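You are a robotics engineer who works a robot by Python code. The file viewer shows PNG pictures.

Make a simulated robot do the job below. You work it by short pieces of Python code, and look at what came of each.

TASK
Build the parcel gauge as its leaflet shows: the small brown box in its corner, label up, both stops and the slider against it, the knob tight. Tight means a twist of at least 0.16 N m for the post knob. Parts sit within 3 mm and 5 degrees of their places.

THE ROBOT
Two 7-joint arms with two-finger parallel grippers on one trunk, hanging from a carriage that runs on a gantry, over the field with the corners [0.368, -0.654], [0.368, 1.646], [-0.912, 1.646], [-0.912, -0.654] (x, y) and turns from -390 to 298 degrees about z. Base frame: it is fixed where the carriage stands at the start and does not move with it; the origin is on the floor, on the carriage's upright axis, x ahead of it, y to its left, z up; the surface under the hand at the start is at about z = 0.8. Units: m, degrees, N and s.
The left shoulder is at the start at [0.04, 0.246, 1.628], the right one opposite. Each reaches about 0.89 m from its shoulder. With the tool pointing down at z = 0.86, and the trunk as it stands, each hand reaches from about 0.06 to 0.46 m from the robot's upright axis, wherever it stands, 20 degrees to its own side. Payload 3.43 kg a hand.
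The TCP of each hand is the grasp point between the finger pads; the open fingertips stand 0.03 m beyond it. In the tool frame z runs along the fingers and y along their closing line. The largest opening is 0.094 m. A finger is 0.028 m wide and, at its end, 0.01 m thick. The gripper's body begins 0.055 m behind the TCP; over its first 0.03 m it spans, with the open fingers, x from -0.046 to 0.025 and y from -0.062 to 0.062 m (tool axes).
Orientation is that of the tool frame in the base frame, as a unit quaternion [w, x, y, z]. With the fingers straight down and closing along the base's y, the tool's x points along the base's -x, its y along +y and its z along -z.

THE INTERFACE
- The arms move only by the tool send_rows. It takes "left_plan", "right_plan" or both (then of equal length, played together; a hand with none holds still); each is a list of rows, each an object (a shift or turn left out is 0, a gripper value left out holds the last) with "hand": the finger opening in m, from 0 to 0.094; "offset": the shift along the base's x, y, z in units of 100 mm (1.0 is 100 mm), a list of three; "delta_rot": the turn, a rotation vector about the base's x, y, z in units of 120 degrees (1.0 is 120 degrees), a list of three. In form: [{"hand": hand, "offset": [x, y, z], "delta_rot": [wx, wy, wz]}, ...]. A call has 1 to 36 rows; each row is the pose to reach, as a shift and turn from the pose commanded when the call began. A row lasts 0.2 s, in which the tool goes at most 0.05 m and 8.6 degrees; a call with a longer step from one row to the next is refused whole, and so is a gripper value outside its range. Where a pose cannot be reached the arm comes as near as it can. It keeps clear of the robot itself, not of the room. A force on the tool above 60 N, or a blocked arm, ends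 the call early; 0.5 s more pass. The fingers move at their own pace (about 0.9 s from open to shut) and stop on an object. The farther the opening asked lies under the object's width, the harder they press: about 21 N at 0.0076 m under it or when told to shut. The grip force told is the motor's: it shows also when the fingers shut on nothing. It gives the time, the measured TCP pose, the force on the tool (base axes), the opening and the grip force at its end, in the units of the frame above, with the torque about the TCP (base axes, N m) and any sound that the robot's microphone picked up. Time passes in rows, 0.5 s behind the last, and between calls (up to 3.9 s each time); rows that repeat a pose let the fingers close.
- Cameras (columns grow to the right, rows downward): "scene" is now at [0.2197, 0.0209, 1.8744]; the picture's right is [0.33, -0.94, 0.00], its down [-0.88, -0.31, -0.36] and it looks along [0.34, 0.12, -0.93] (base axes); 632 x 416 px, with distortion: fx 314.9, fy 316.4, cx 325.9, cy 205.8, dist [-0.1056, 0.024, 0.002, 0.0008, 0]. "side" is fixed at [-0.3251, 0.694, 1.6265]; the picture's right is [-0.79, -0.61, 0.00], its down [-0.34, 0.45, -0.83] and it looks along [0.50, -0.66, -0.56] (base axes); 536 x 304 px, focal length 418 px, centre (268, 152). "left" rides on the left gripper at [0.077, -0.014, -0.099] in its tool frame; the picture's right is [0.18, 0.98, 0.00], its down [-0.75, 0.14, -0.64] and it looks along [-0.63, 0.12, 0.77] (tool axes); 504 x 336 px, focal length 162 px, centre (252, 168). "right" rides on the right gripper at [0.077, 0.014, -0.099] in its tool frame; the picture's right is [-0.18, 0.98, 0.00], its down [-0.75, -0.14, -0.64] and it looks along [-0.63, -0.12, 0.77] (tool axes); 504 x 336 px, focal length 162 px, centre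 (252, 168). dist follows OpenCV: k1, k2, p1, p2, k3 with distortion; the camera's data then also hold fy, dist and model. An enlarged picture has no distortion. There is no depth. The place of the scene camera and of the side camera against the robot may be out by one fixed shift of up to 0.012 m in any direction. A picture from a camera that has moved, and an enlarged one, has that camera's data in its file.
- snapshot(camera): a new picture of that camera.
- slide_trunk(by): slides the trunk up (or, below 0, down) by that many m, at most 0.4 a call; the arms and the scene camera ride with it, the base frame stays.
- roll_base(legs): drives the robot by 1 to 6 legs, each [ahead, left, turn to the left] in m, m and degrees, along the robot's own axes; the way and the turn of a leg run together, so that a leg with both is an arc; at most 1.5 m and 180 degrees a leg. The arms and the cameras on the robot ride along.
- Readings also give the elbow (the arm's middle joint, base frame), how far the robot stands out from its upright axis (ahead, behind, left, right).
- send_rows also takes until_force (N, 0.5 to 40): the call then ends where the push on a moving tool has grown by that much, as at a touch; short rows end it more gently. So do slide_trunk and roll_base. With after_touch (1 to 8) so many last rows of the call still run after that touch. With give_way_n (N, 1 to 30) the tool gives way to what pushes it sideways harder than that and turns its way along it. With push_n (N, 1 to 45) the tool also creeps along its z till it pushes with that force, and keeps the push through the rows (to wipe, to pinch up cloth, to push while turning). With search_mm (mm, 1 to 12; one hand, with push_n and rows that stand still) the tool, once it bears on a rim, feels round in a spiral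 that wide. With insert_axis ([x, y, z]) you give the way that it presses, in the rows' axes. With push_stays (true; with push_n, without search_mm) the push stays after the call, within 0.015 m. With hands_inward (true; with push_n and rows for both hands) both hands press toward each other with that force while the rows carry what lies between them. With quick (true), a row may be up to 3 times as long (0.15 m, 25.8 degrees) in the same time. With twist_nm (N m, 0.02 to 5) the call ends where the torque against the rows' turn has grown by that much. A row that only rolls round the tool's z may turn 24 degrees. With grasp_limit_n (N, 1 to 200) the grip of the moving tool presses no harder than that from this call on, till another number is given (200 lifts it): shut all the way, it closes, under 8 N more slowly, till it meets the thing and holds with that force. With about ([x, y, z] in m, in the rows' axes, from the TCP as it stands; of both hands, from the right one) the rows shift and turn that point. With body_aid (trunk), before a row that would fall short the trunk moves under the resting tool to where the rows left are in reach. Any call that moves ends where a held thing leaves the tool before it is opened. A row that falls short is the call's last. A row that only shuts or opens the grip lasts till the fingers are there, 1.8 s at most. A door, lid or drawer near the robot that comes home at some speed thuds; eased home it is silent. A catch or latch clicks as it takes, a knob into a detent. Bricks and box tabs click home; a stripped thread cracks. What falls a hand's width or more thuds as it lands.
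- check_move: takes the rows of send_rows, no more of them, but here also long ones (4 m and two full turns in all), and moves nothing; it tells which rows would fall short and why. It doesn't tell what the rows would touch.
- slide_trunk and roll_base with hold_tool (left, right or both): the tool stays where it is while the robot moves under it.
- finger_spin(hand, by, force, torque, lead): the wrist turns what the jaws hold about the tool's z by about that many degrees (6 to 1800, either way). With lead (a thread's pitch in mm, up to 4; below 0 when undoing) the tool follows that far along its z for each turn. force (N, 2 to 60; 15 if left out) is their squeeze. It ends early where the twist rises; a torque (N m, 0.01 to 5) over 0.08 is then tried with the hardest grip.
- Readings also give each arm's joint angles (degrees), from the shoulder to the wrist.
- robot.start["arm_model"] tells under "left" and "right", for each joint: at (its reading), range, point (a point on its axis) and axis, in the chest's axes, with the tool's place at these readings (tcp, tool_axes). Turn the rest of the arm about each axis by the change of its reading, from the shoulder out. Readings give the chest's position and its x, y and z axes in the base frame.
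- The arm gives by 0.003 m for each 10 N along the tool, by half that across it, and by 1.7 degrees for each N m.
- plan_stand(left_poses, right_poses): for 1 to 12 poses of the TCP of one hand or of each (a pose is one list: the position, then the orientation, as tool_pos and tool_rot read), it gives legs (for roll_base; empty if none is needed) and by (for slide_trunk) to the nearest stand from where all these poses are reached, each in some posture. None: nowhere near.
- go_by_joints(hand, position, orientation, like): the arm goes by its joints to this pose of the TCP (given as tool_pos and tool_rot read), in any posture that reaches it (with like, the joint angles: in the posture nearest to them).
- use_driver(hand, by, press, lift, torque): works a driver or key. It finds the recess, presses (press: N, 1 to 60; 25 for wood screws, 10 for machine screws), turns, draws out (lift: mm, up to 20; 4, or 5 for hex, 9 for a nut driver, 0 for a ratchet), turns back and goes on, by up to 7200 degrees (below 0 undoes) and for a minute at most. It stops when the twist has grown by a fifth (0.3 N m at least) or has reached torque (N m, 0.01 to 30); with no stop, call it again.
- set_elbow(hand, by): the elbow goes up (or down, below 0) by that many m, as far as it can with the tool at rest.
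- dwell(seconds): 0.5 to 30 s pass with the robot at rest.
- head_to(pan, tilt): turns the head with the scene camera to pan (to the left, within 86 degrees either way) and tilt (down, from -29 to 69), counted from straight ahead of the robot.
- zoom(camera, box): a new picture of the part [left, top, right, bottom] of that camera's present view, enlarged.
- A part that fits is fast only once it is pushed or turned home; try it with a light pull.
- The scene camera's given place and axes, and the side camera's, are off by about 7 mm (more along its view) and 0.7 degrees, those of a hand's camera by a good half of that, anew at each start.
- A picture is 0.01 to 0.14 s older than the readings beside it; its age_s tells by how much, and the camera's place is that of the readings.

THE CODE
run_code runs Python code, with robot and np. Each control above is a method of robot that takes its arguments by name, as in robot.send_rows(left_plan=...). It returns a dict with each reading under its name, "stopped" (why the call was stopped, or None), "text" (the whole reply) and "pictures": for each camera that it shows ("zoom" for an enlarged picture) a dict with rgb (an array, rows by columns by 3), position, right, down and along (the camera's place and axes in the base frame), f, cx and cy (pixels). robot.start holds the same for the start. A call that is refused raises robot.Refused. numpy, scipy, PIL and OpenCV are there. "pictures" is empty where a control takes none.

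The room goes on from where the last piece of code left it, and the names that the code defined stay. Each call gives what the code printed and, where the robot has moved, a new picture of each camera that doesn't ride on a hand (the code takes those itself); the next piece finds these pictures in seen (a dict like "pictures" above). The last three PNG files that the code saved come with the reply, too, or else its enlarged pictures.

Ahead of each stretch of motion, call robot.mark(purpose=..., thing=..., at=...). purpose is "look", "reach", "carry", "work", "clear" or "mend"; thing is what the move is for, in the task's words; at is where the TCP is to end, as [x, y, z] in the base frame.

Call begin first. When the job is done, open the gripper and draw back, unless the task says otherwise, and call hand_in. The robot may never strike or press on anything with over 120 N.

Request:
begin()

```text
The code runs in /workdir/runs/start0.
time_s: 0.0
left_tool_pos: [0.4597, 0.057, 1.0834]
left_tool_rot: [-0.001, 0.0, 1.0, 0.0]
left_contact_force: [-0.1, -0.2, 0.0]
left_torque: [0.01, -0.01, -0.04]
left_grip_width: 0.0941
left_grasp_force: 0.0
left_joint angles: [10.7, -4.6, -23.1, 78.8, -3.9, -90.4, 27.4]
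left_elbow: [0.1333, 0.208, 1.2977]
right_tool_pos: [0.3965, -0.3797, 1.1354]
right_tool_rot: [0.0, -0.001, 1.0, 0.002]
right_contact_force: [-0.6, 1.1, 0.2]
right_torque: [0.03, -0.02, -0.01]
right_grip_width: 0.0939
right_grasp_force: 0.0
right_joint angles: [-1.8, -0.6, 20.3, 102.7, 0.4, -100.8, -20.7]
right_elbow: [0.0592, -0.2551, 1.2857]
trunk travel left (down, up): [-0.781, 0.0]
robot x, y, heading: [-0.0024, 0.0028, 0.2]
stands out: [0.512, 0.094, 0.308, 0.441]
chest position: [0.0001, 0.0006, 1.6285]
chest axes: [[1.0, 0.0, 0.0], [0.0, 1.0, 0.0], [0.0, 0.0, 1.0]]
head pan, tilt: [19.4, 68.8]
at 0 s; pictures: scene, side
```

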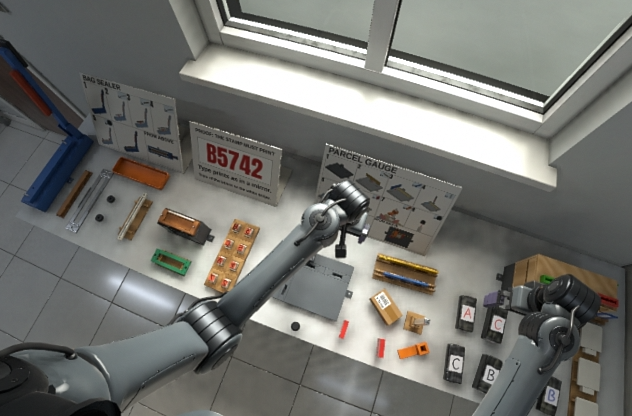

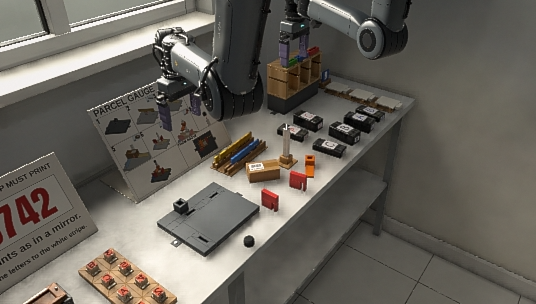

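```python
from PIL import Image
import cv2, json
def save(p,name):
    Image.fromarray(p['rgb']).save(name)
r=robot.zoom(camera='scene',box=[310,135,470,260]); save(r['pictures']['zoom'],'a.png'); print({k:v for k,v in r['pictures']['zoom'].items() if k!='rgb'}, r['pictures']['zoom']['rgb'].shape)
r=robot.zoom(camera='side',box=[80,70,240,205]); save(r['pictures']['zoom'],'b.png')
r=robot.zoom(camera='scene',box=[265,235,455,375]); save(r['pictures']['zoom'],'c.png')
print(robot.start.keys()); print(robot.start['arm_model'])
```

```text
{'position': array([0.2197, 0.0209, 1.8744]), 'right': array([ 0.332 , -0.9433,  0.    ]), 'down': array([-0.8792, -0.3095, -0.3624]), 'along': array([ 0.3418,  0.1203, -0.932 ]), 'f': 1022.9, 'cx': 101.4, 'cy': 235.9, 'age_s': 0.028} (415, 632, 3)
dict_keys(['stopped', 'text', 'time_s', 'left_tool_pos', 'left_tool_rot', 'left_contact_force', 'left_torque', 'left_grip_width', 'left_grasp_force', 'left_joint angles', 'left_elbow', 'right_tool_pos', 'right_tool_rot', 'right_contact_force', 'right_torque', 'right_grip_width', 'right_grasp_force', 'right_joint angles', 'right_elbow', 'trunk travel left (down, up)', 'robot x, y, heading', 'stands out', 'chest position', 'chest axes', 'head pan, tilt', 'pictures', 'arm_model'])
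{'left': {'at': [10.66, -4.63, -23.07, 78.83, -3.9, -90.45, 27.41], 'range': [[-66.0, 170.0], [-23.0, 147.0], [-147.0, 147.0], [2.0, 144.0], [-84.0, 84.0], [-115.0, 115.0], [-172.0, 172.0]], 'point': [[0.04, 0.1732, 0.0], [0.04, 0.2462, 0.0], [0.0587, 0.238, -0.0995], [0.1306, 0.2066, -0.3256], [0.3903, 0.0936, -0.3546], [0.4597, 0.0576, -0.354], [0.4597, 0.0576, -0.409]], 'axis': [[0.0, -1.0, 0.0], [0.9827, 0.0, 0.185], [-0.1844, 0.0808, 0.9795], [-0.3988, -0.917, 0.0006], [-0.0069, 0.0036, 1.0], [-0.4602, -0.8878, 0.0], [0.0, 0.0, 1.0]], 'slides': [False, False, False, False, False, False, False], 'tcp': [0.4597, 0.0576, -0.544], 'tool_axes': [[-1.0, -0.0001, 0.0], [-0.0001, 1.0, 0.0], [0.0, 0.0, -1.0]]}, 'right': {'at': [-1.81, -0.59, 20.33, 102.7, 0.4, -100.8, -20.73], 'range': [[-66.0, 170.0], [-23.0, 147.0], [-147.0, 147.0], [2.0, 144.0], [-84.0, 84.0], [-115.0, 115.0], [-172.0, 172.0]], 'point': [[0.04, -0.1732, 0.0], [0.04, -0.2462, 0.0], [0.0368, -0.2451, -0.1016], [0.0586, -0.2536, -0.3396], [0.3248, -0.3522, -0.3173], [0.3966, -0.3794, -0.3027], [0.3966, -0.3794, -0.3577]], 'axis': [[0.0, -1.0, 0.0], [-0.9995, 0.0, 0.0316], [-0.0316, 0.0103, -0.9994], [-0.3475, -0.9377, 0.0013], [0.1752, -0.0663, -0.9823], [-0.3539, -0.9353, 0.0], [0.0, 0.0, -1.0]], 'slides': [False, False, False, False, False, False, False], 'tcp': [0.3966, -0.3794, -0.4927], 'tool_axes': [[-1.0, -0.0001, 0.0], [-0.0001, 1.0, 0.0], [0.0, 0.0, -1.0]]}}
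at 0 s; pictures: a.png, b.png, c.png
```

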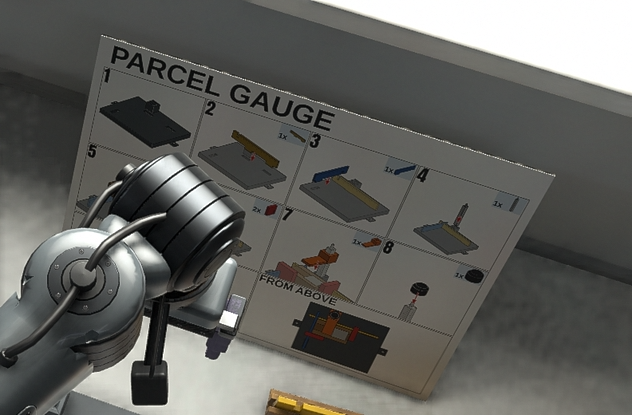

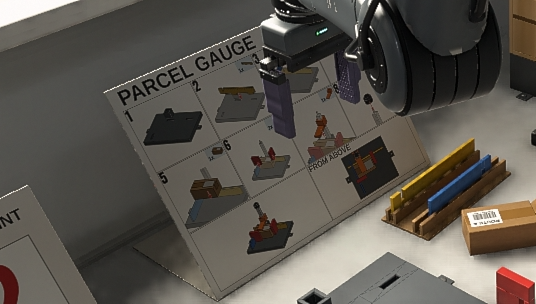

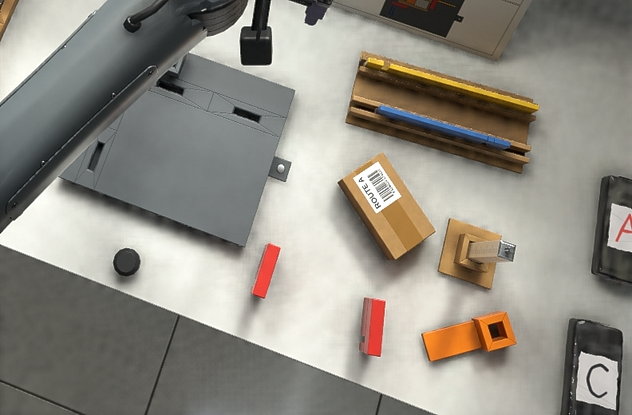

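```python
def up(p,name,s=2):
    im=Image.fromarray(p['rgb']); im=im.resize((im.width*s,im.height*s),Image.LANCZOS); im.save(name)
r=robot.snapshot(camera='left'); print(r['pictures'].keys()); up(r['pictures']['left'],'a.png'); print({k:v for k,v in r['pictures']['left'].items() if k!='rgb'})
r=robot.snapshot(camera='right'); up(r['pictures']['right'],'b.png')
r=robot.zoom(camera='side',box=[150,115,330,265]); up(r['pictures']['zoom'],'c.png')
```

```text
dict_keys(['left'])
{'position': array([0.3833, 0.0436, 1.1833]), 'right': array([-1.832e-01,  9.831e-01, -6.000e-04]), 'down': array([0.7543, 0.1409, 0.6413]), 'along': array([ 0.6305,  0.117 , -0.7673]), 'f': 162.4, 'cx': 252.0, 'cy': 168.0, 'age_s': 0.048}
at 0 s; pictures: a.png, b.png, c.png
```

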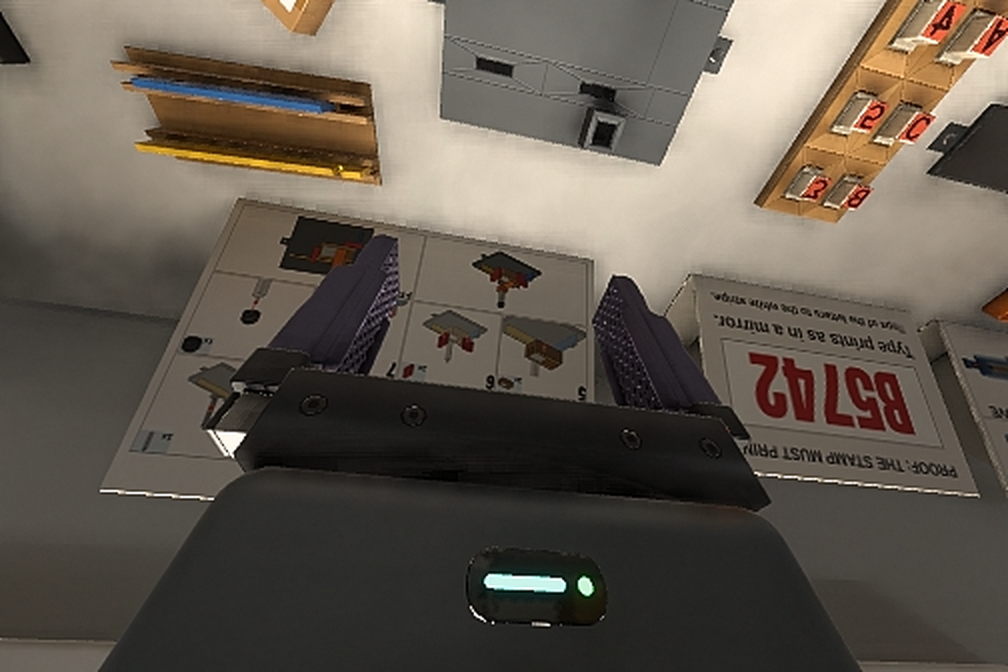

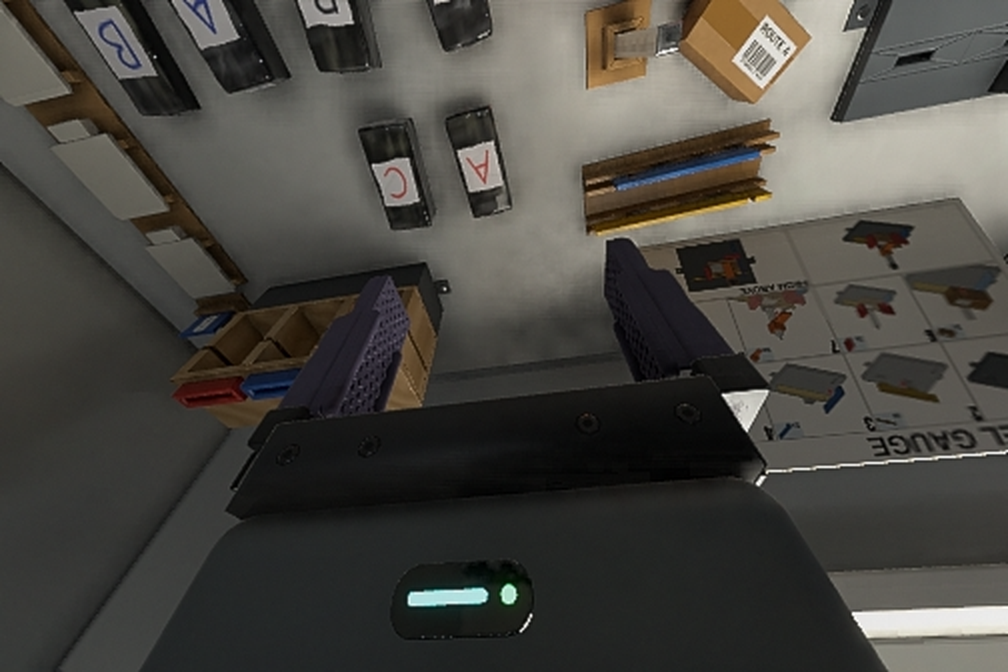

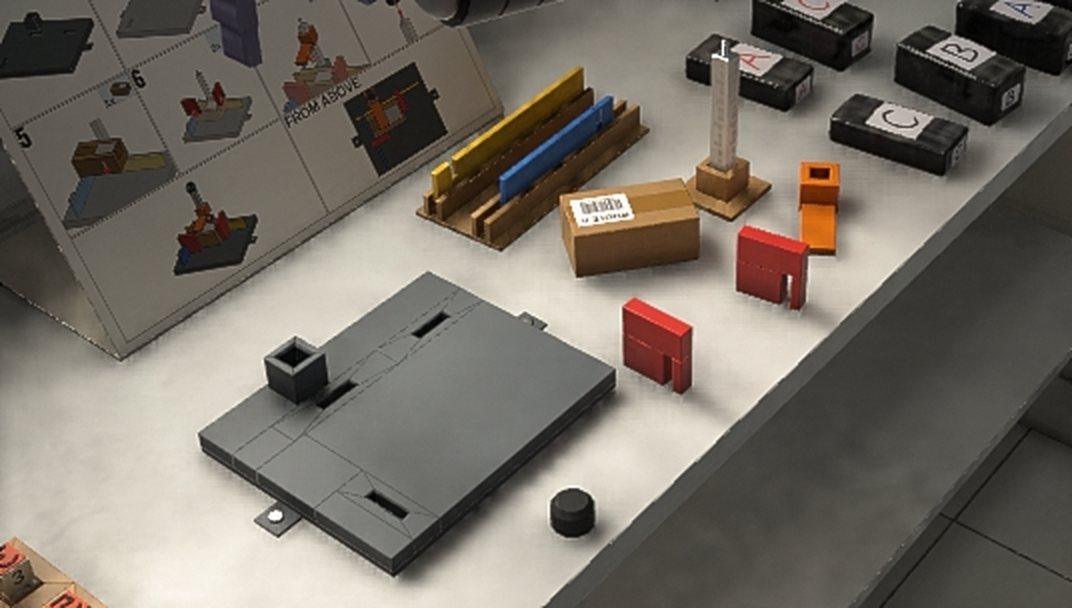

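```python
def Z(cam,box,name=None,s=2,rot=False):
    p=robot.zoom(camera=cam,box=box)['pictures']['zoom']
    if name:
        im=Image.fromarray(p['rgb']); im=im.resize((int(im.width*s),int(im.height*s)),Image.LANCZOS)
        if rot: im=im.rotate(180)
        im.save(name)
    return p
Z('scene',[320,148,395,198],'a.png');Z('scene',[385,160,465,213],'b.png');Z('scene',[365,200,450,256],'c.png')
```

```text
at 0 s; pictures: a.png, b.png, c.png
```

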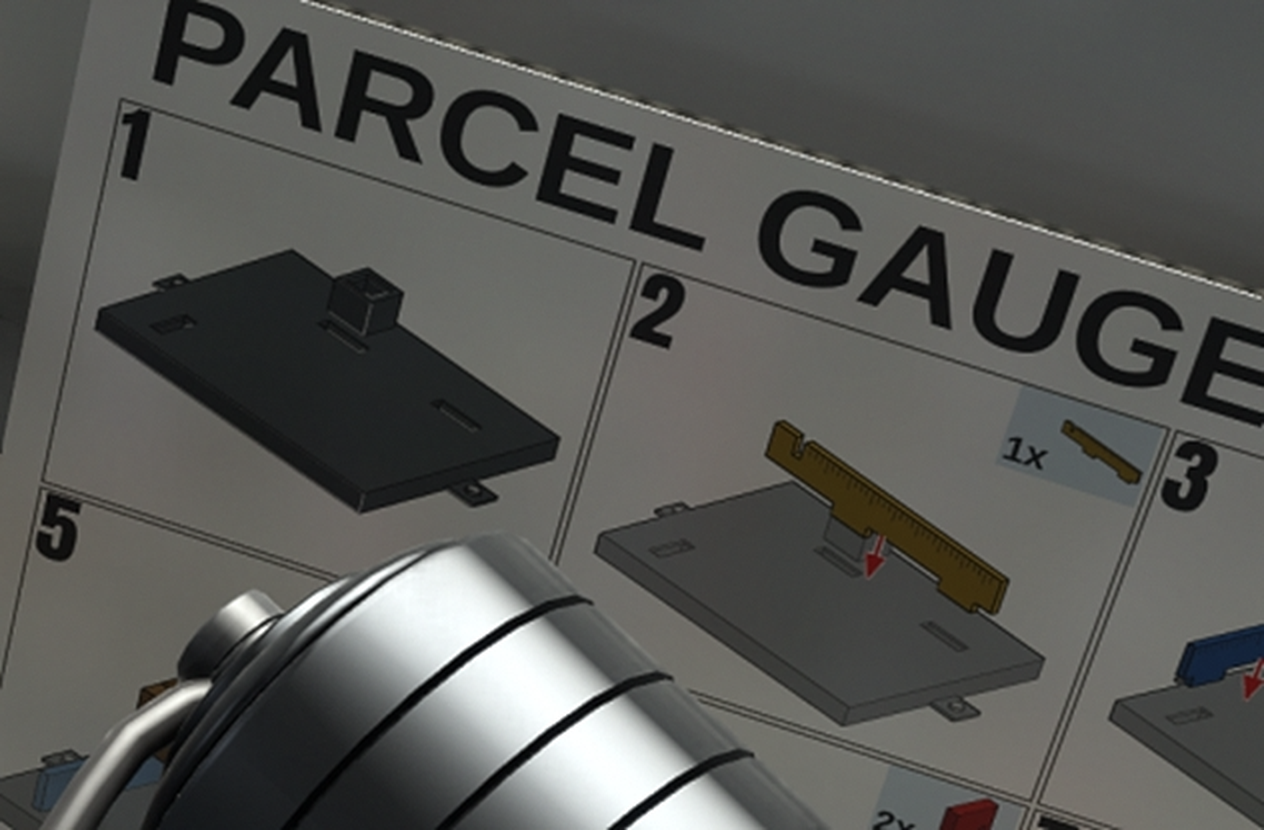

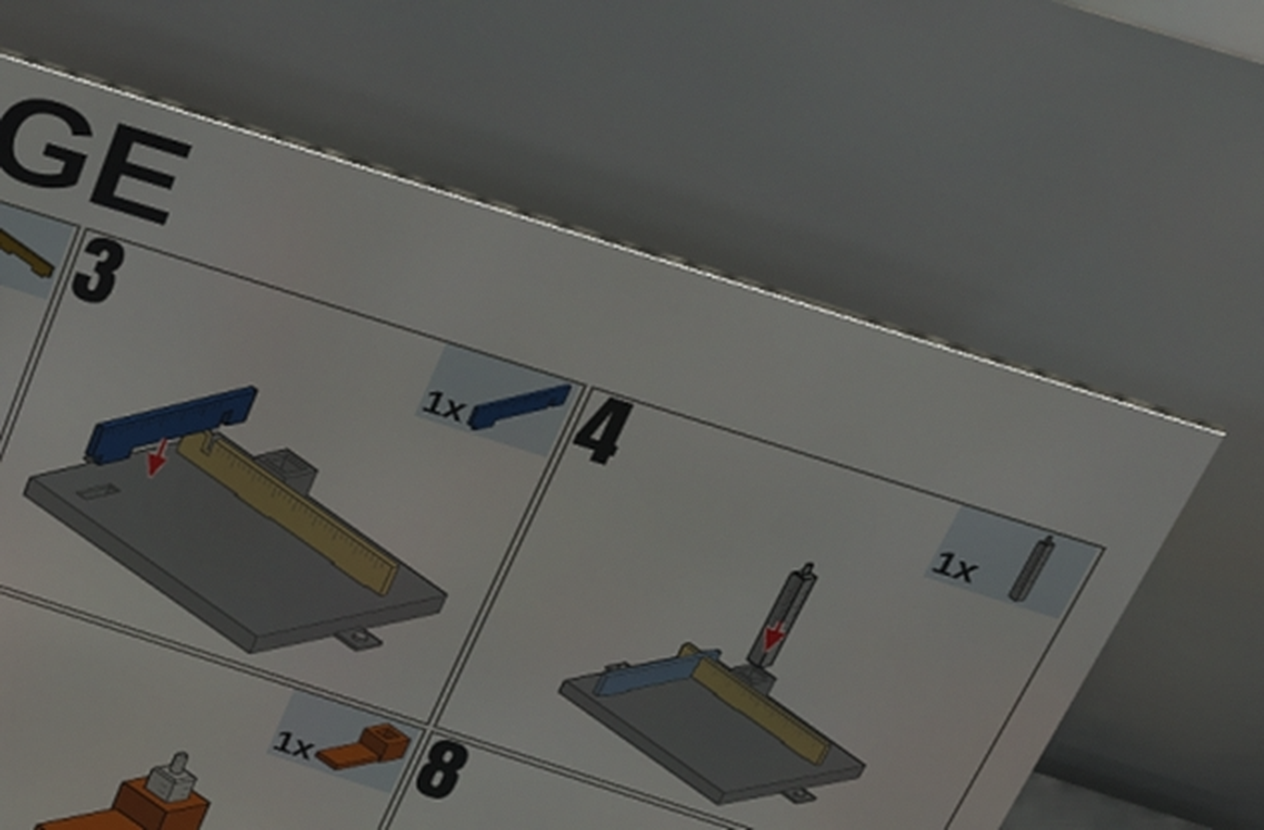

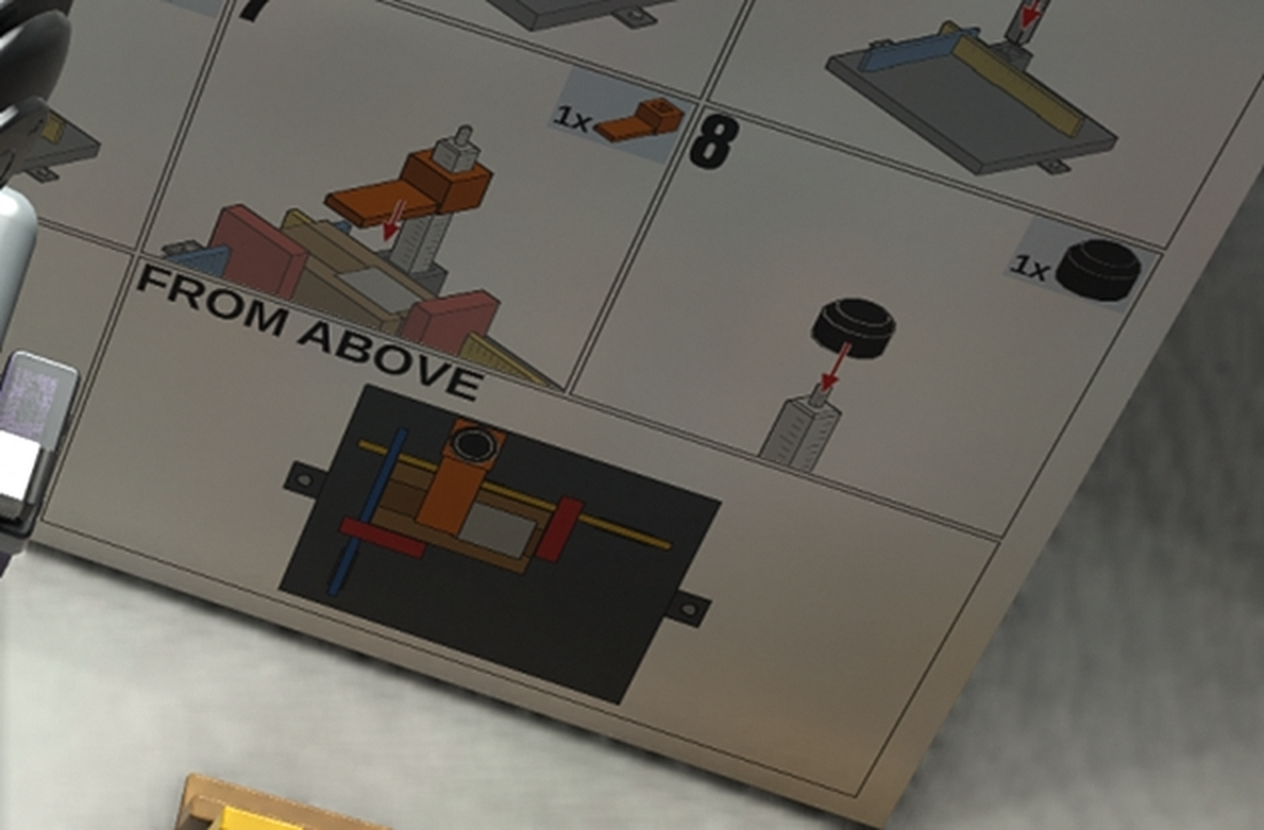

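```python
Z('left',[200,115,305,185],'a.png',2,True);Z('left',[115,95,205,155],'b.png',2,True);Z('left',[205,150,295,210],'c.png',2,True)
```

```text
at 0 s; pictures: a.png, b.png, c.png
```

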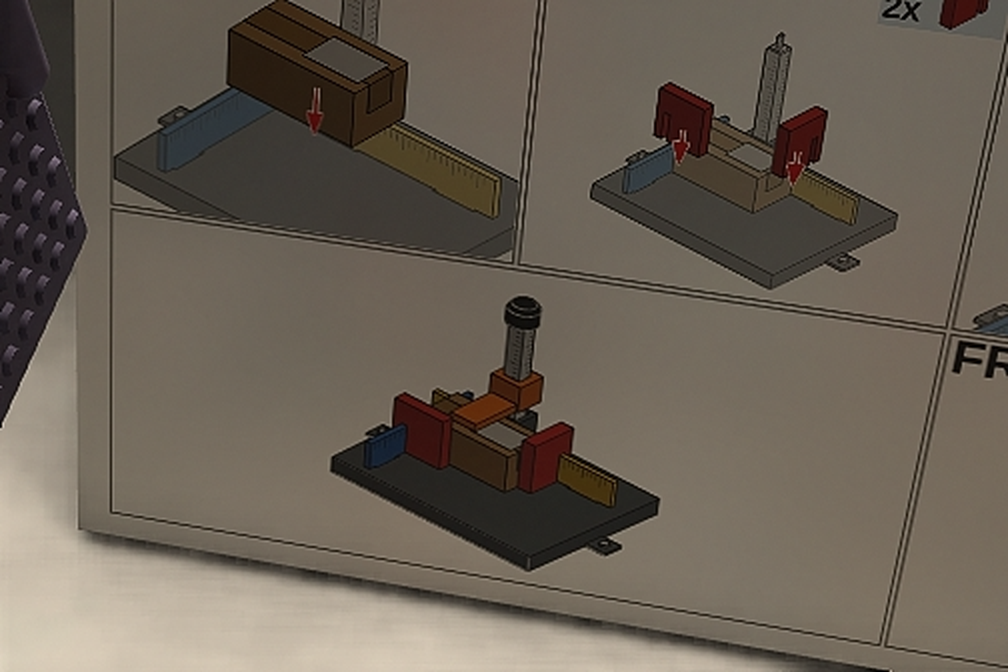

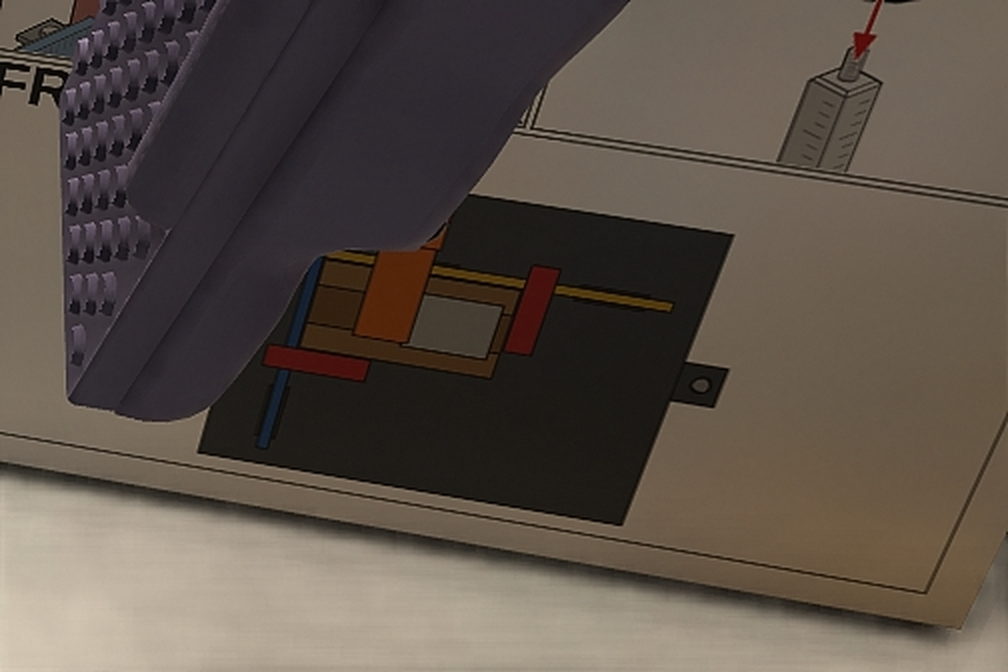

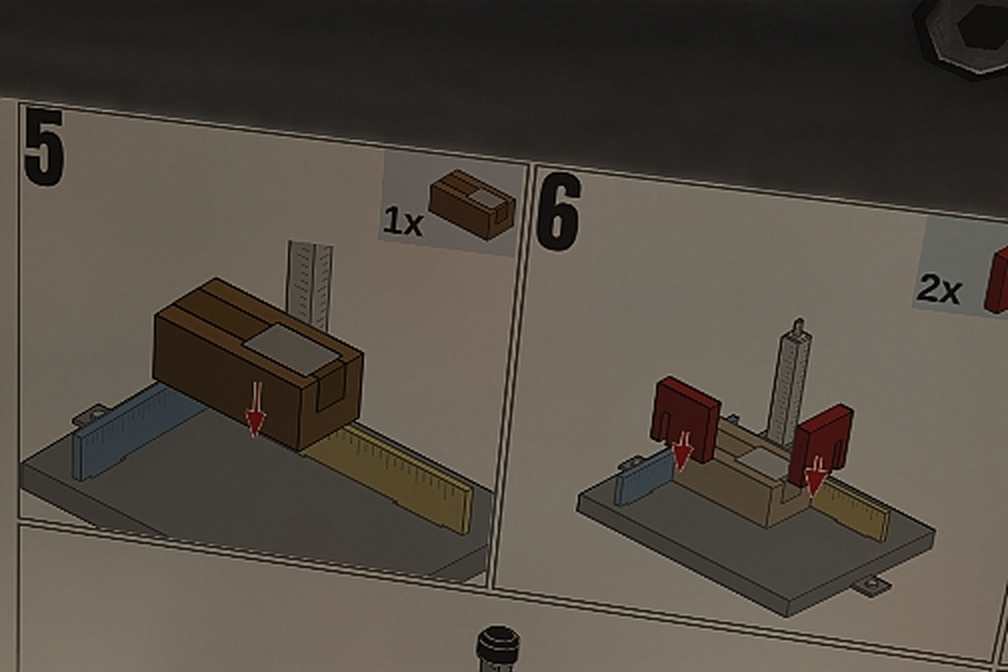

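```python
P={}
P['sd_rules']=Z('side',[205,120,285,175],'a.png');P['sd_post']=Z('side',[245,115,325,185],'b.png');P['sd_stops']=Z('side',[245,165,320,220],'c.png')
```

```text
at 0 s; pictures: a.png, b.png, c.png
```

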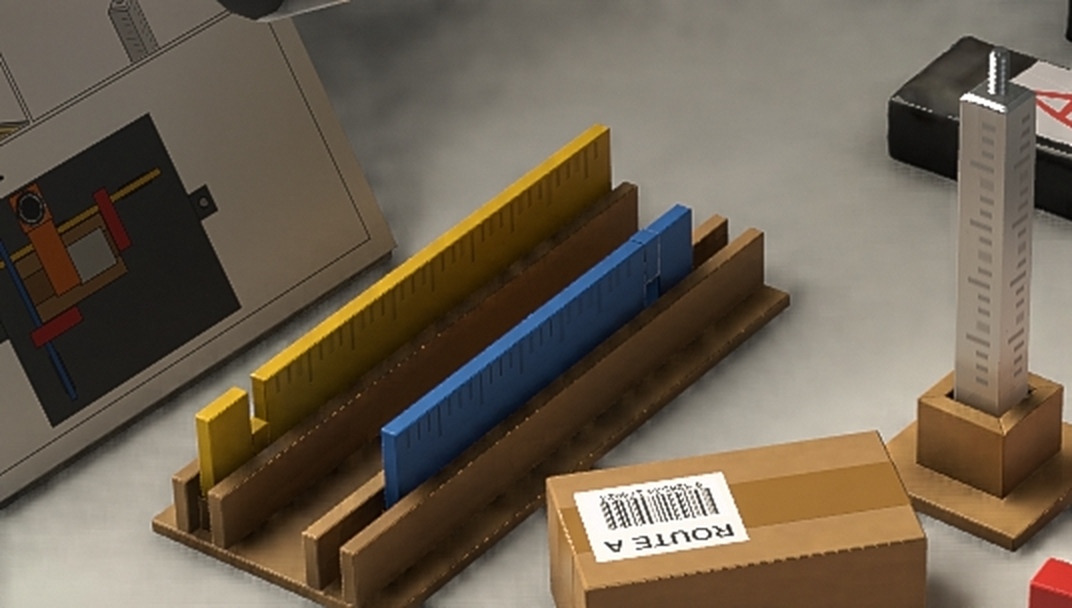

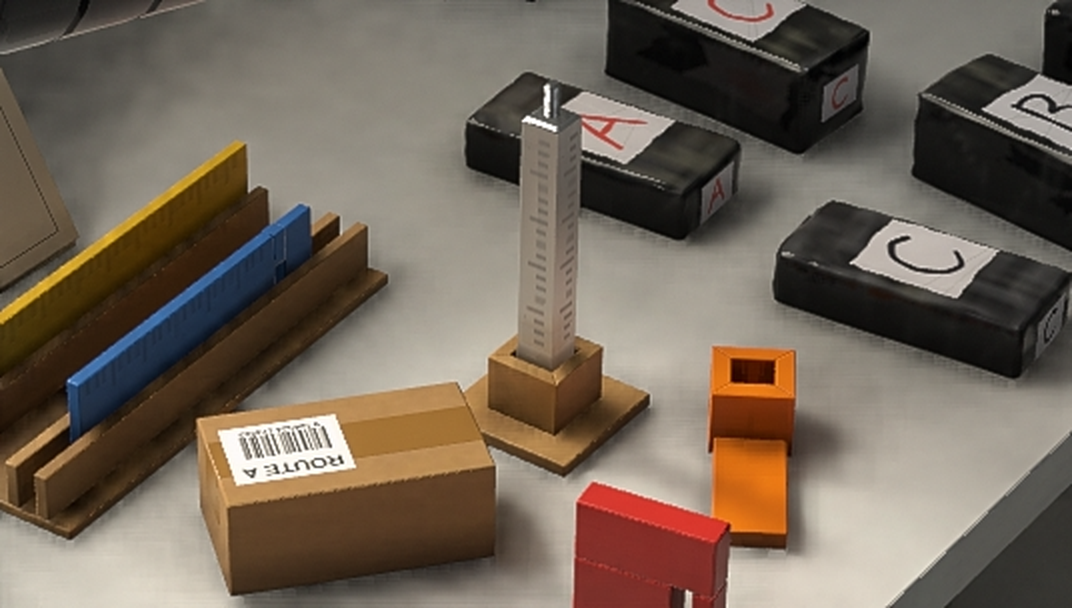

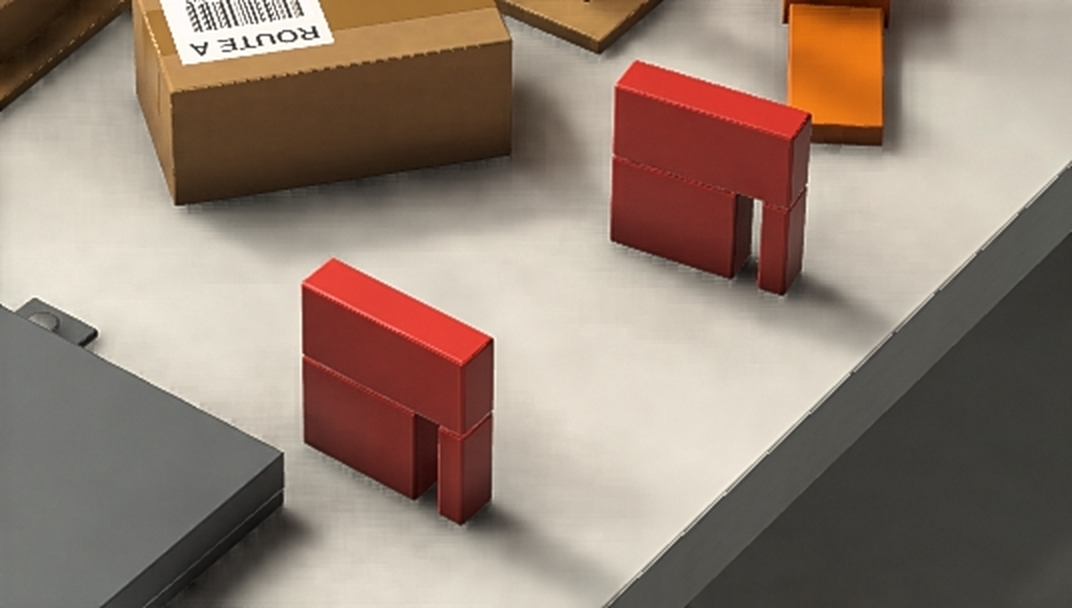

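```python
P['sc_rules']=Z('scene',[362,245,447,300],'a.png');P['sc_post']=Z('scene',[362,283,442,340],'b.png');P['sc_stops']=Z('scene',[330,312,440,368],'c.png')
```

```text
at 0 s; pictures: a.png, b.png, c.png
```

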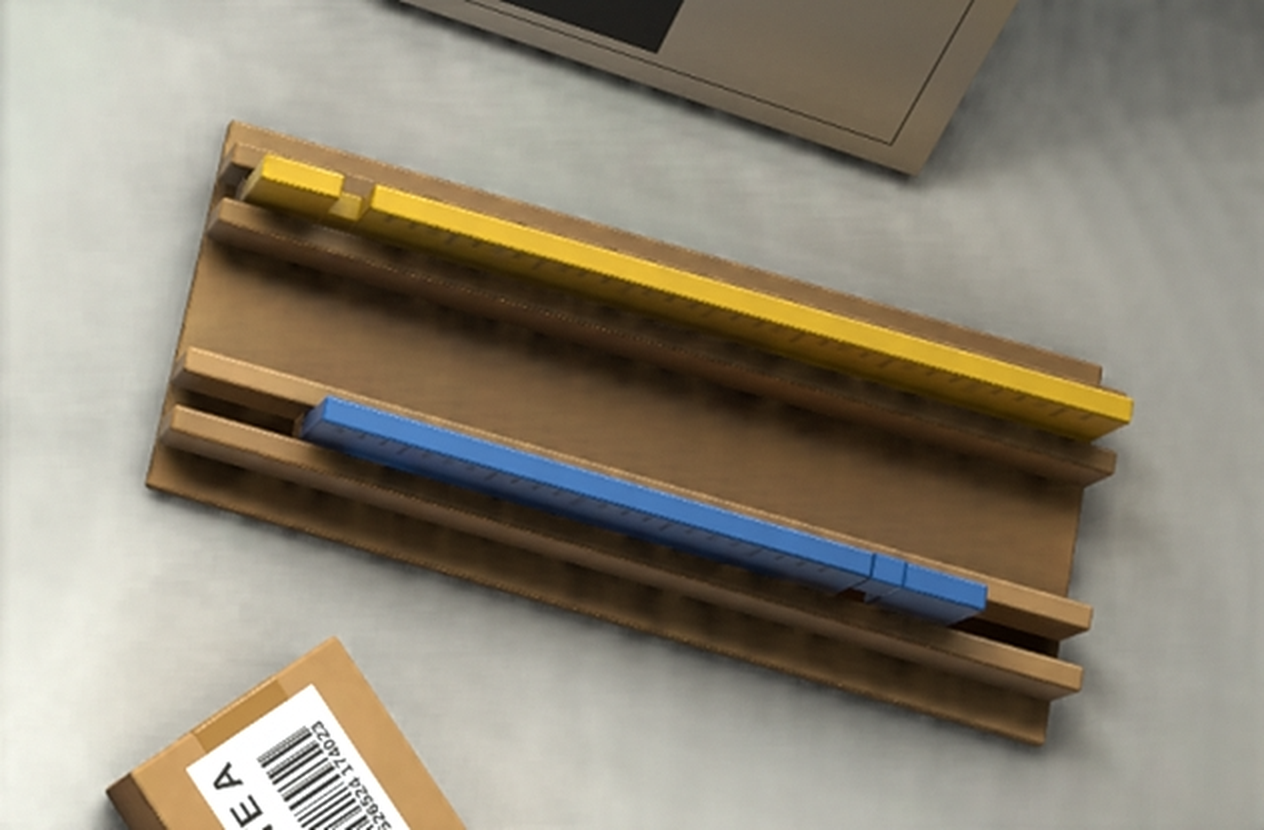

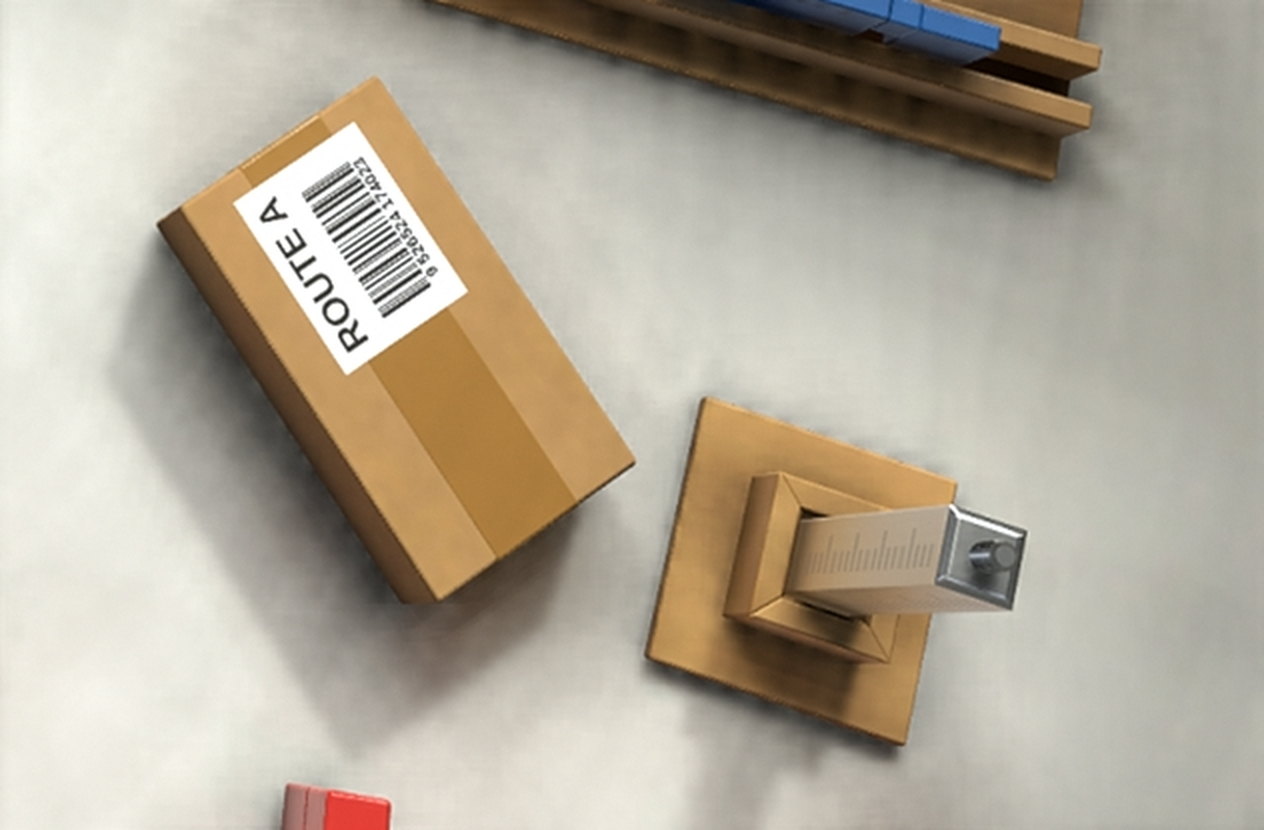

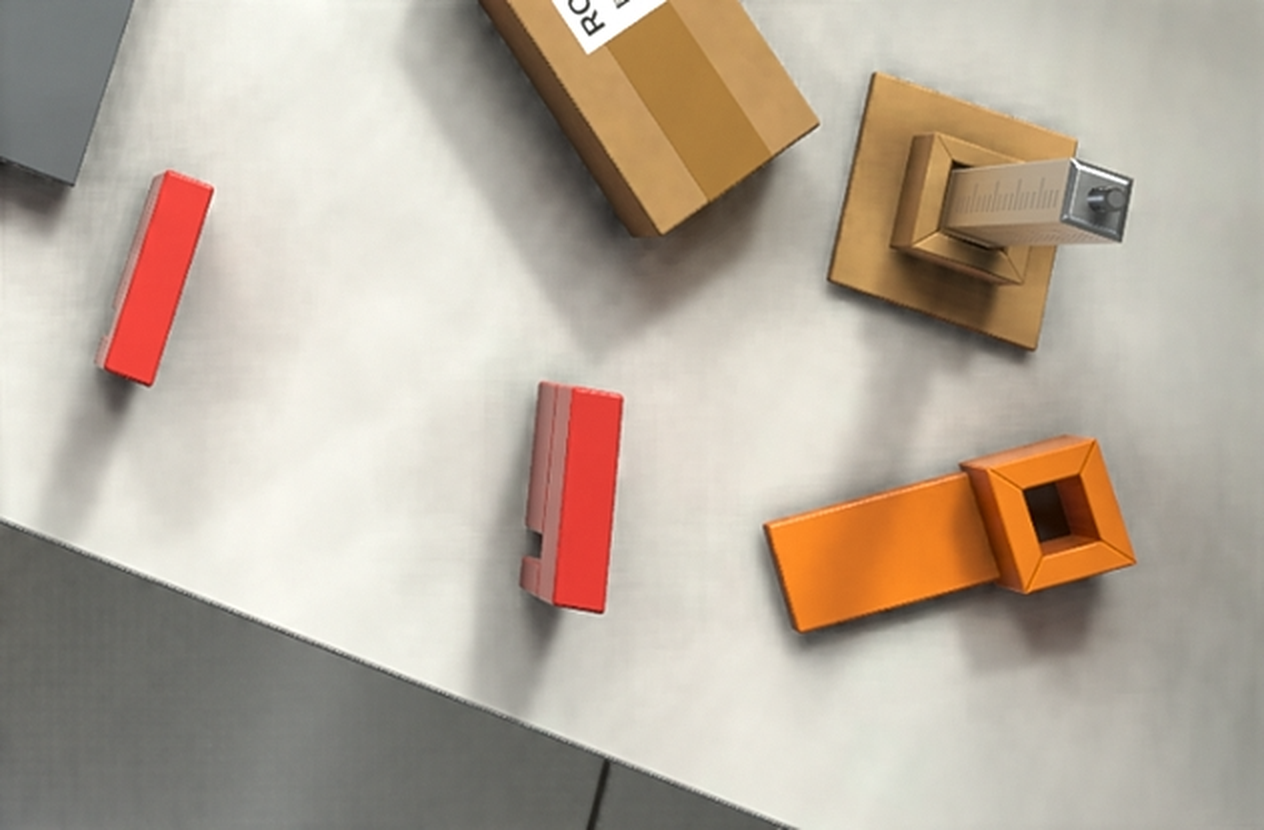

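```python
P['sd_base']=Z('side',[152,175,265,262],'a.png');P['sc_base']=Z('scene',[262,245,362,335],'b.png');P['l_base']=Z('left',[210,0,370,90],'c.png')
```

```text
at 0 s; pictures: a.png, b.png, c.png
```

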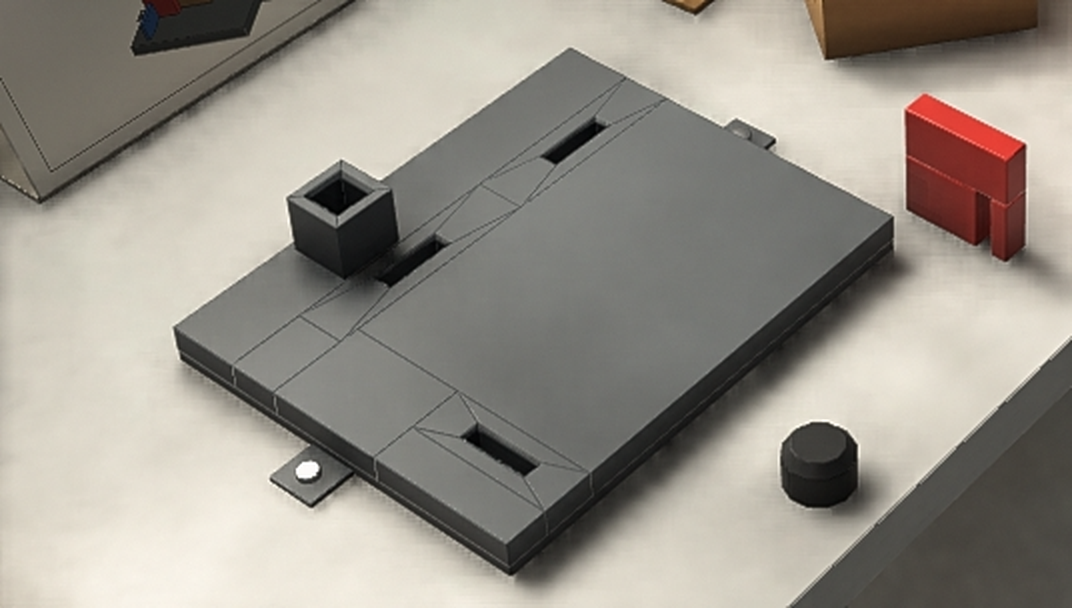

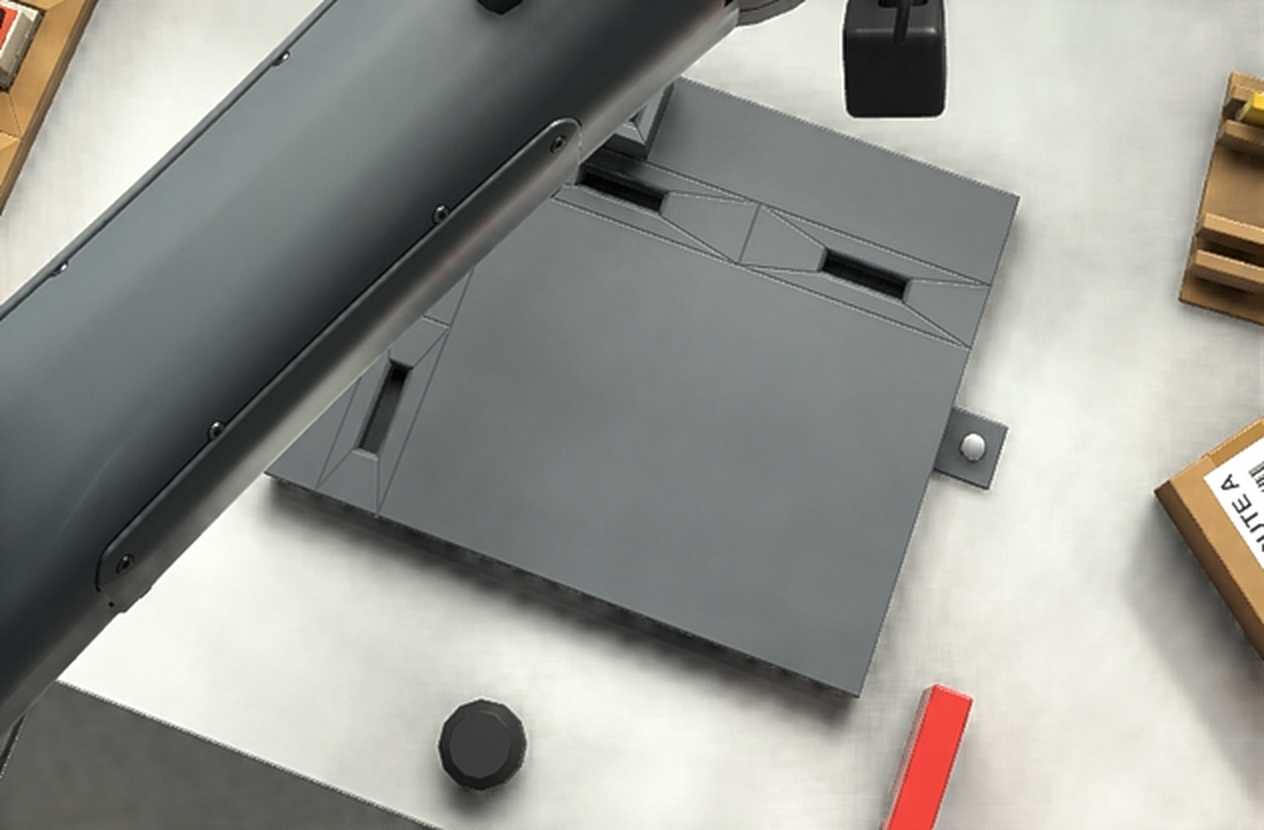

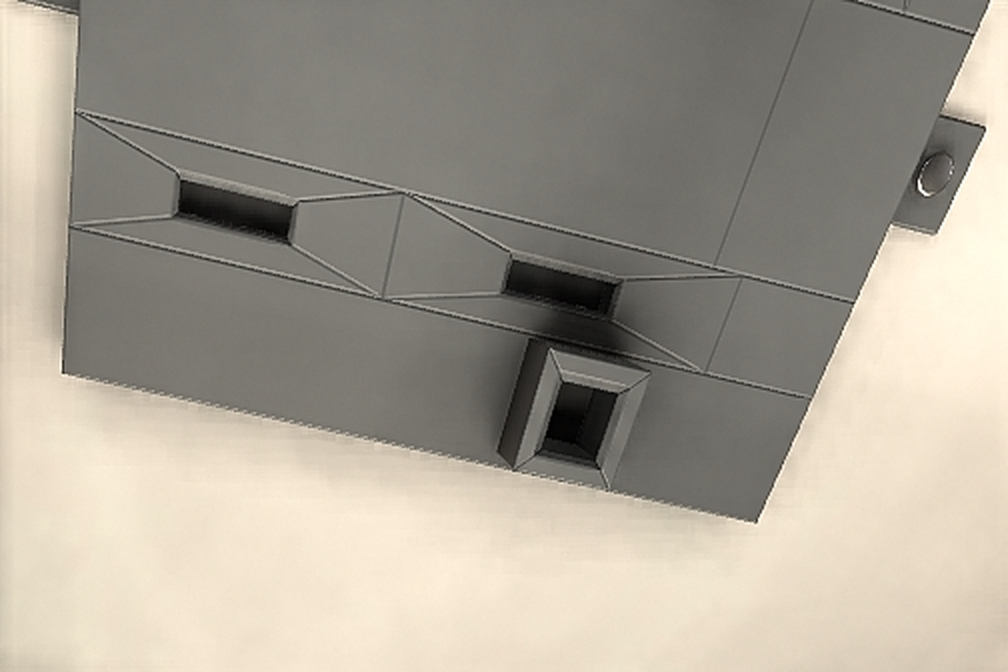

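```python
P['l_rules']=Z('left',[48,10,200,105],'a.png');P['r_rules']=Z('right',[282,50,400,125],'b.png');P['r_box']=Z('right',[285,0,415,65],'c.png')
P['r_base']=Z('right',[405,0,504,70],'d.png')
```

```text
at 0 s; pictures: b.png, c.png, d.png
```

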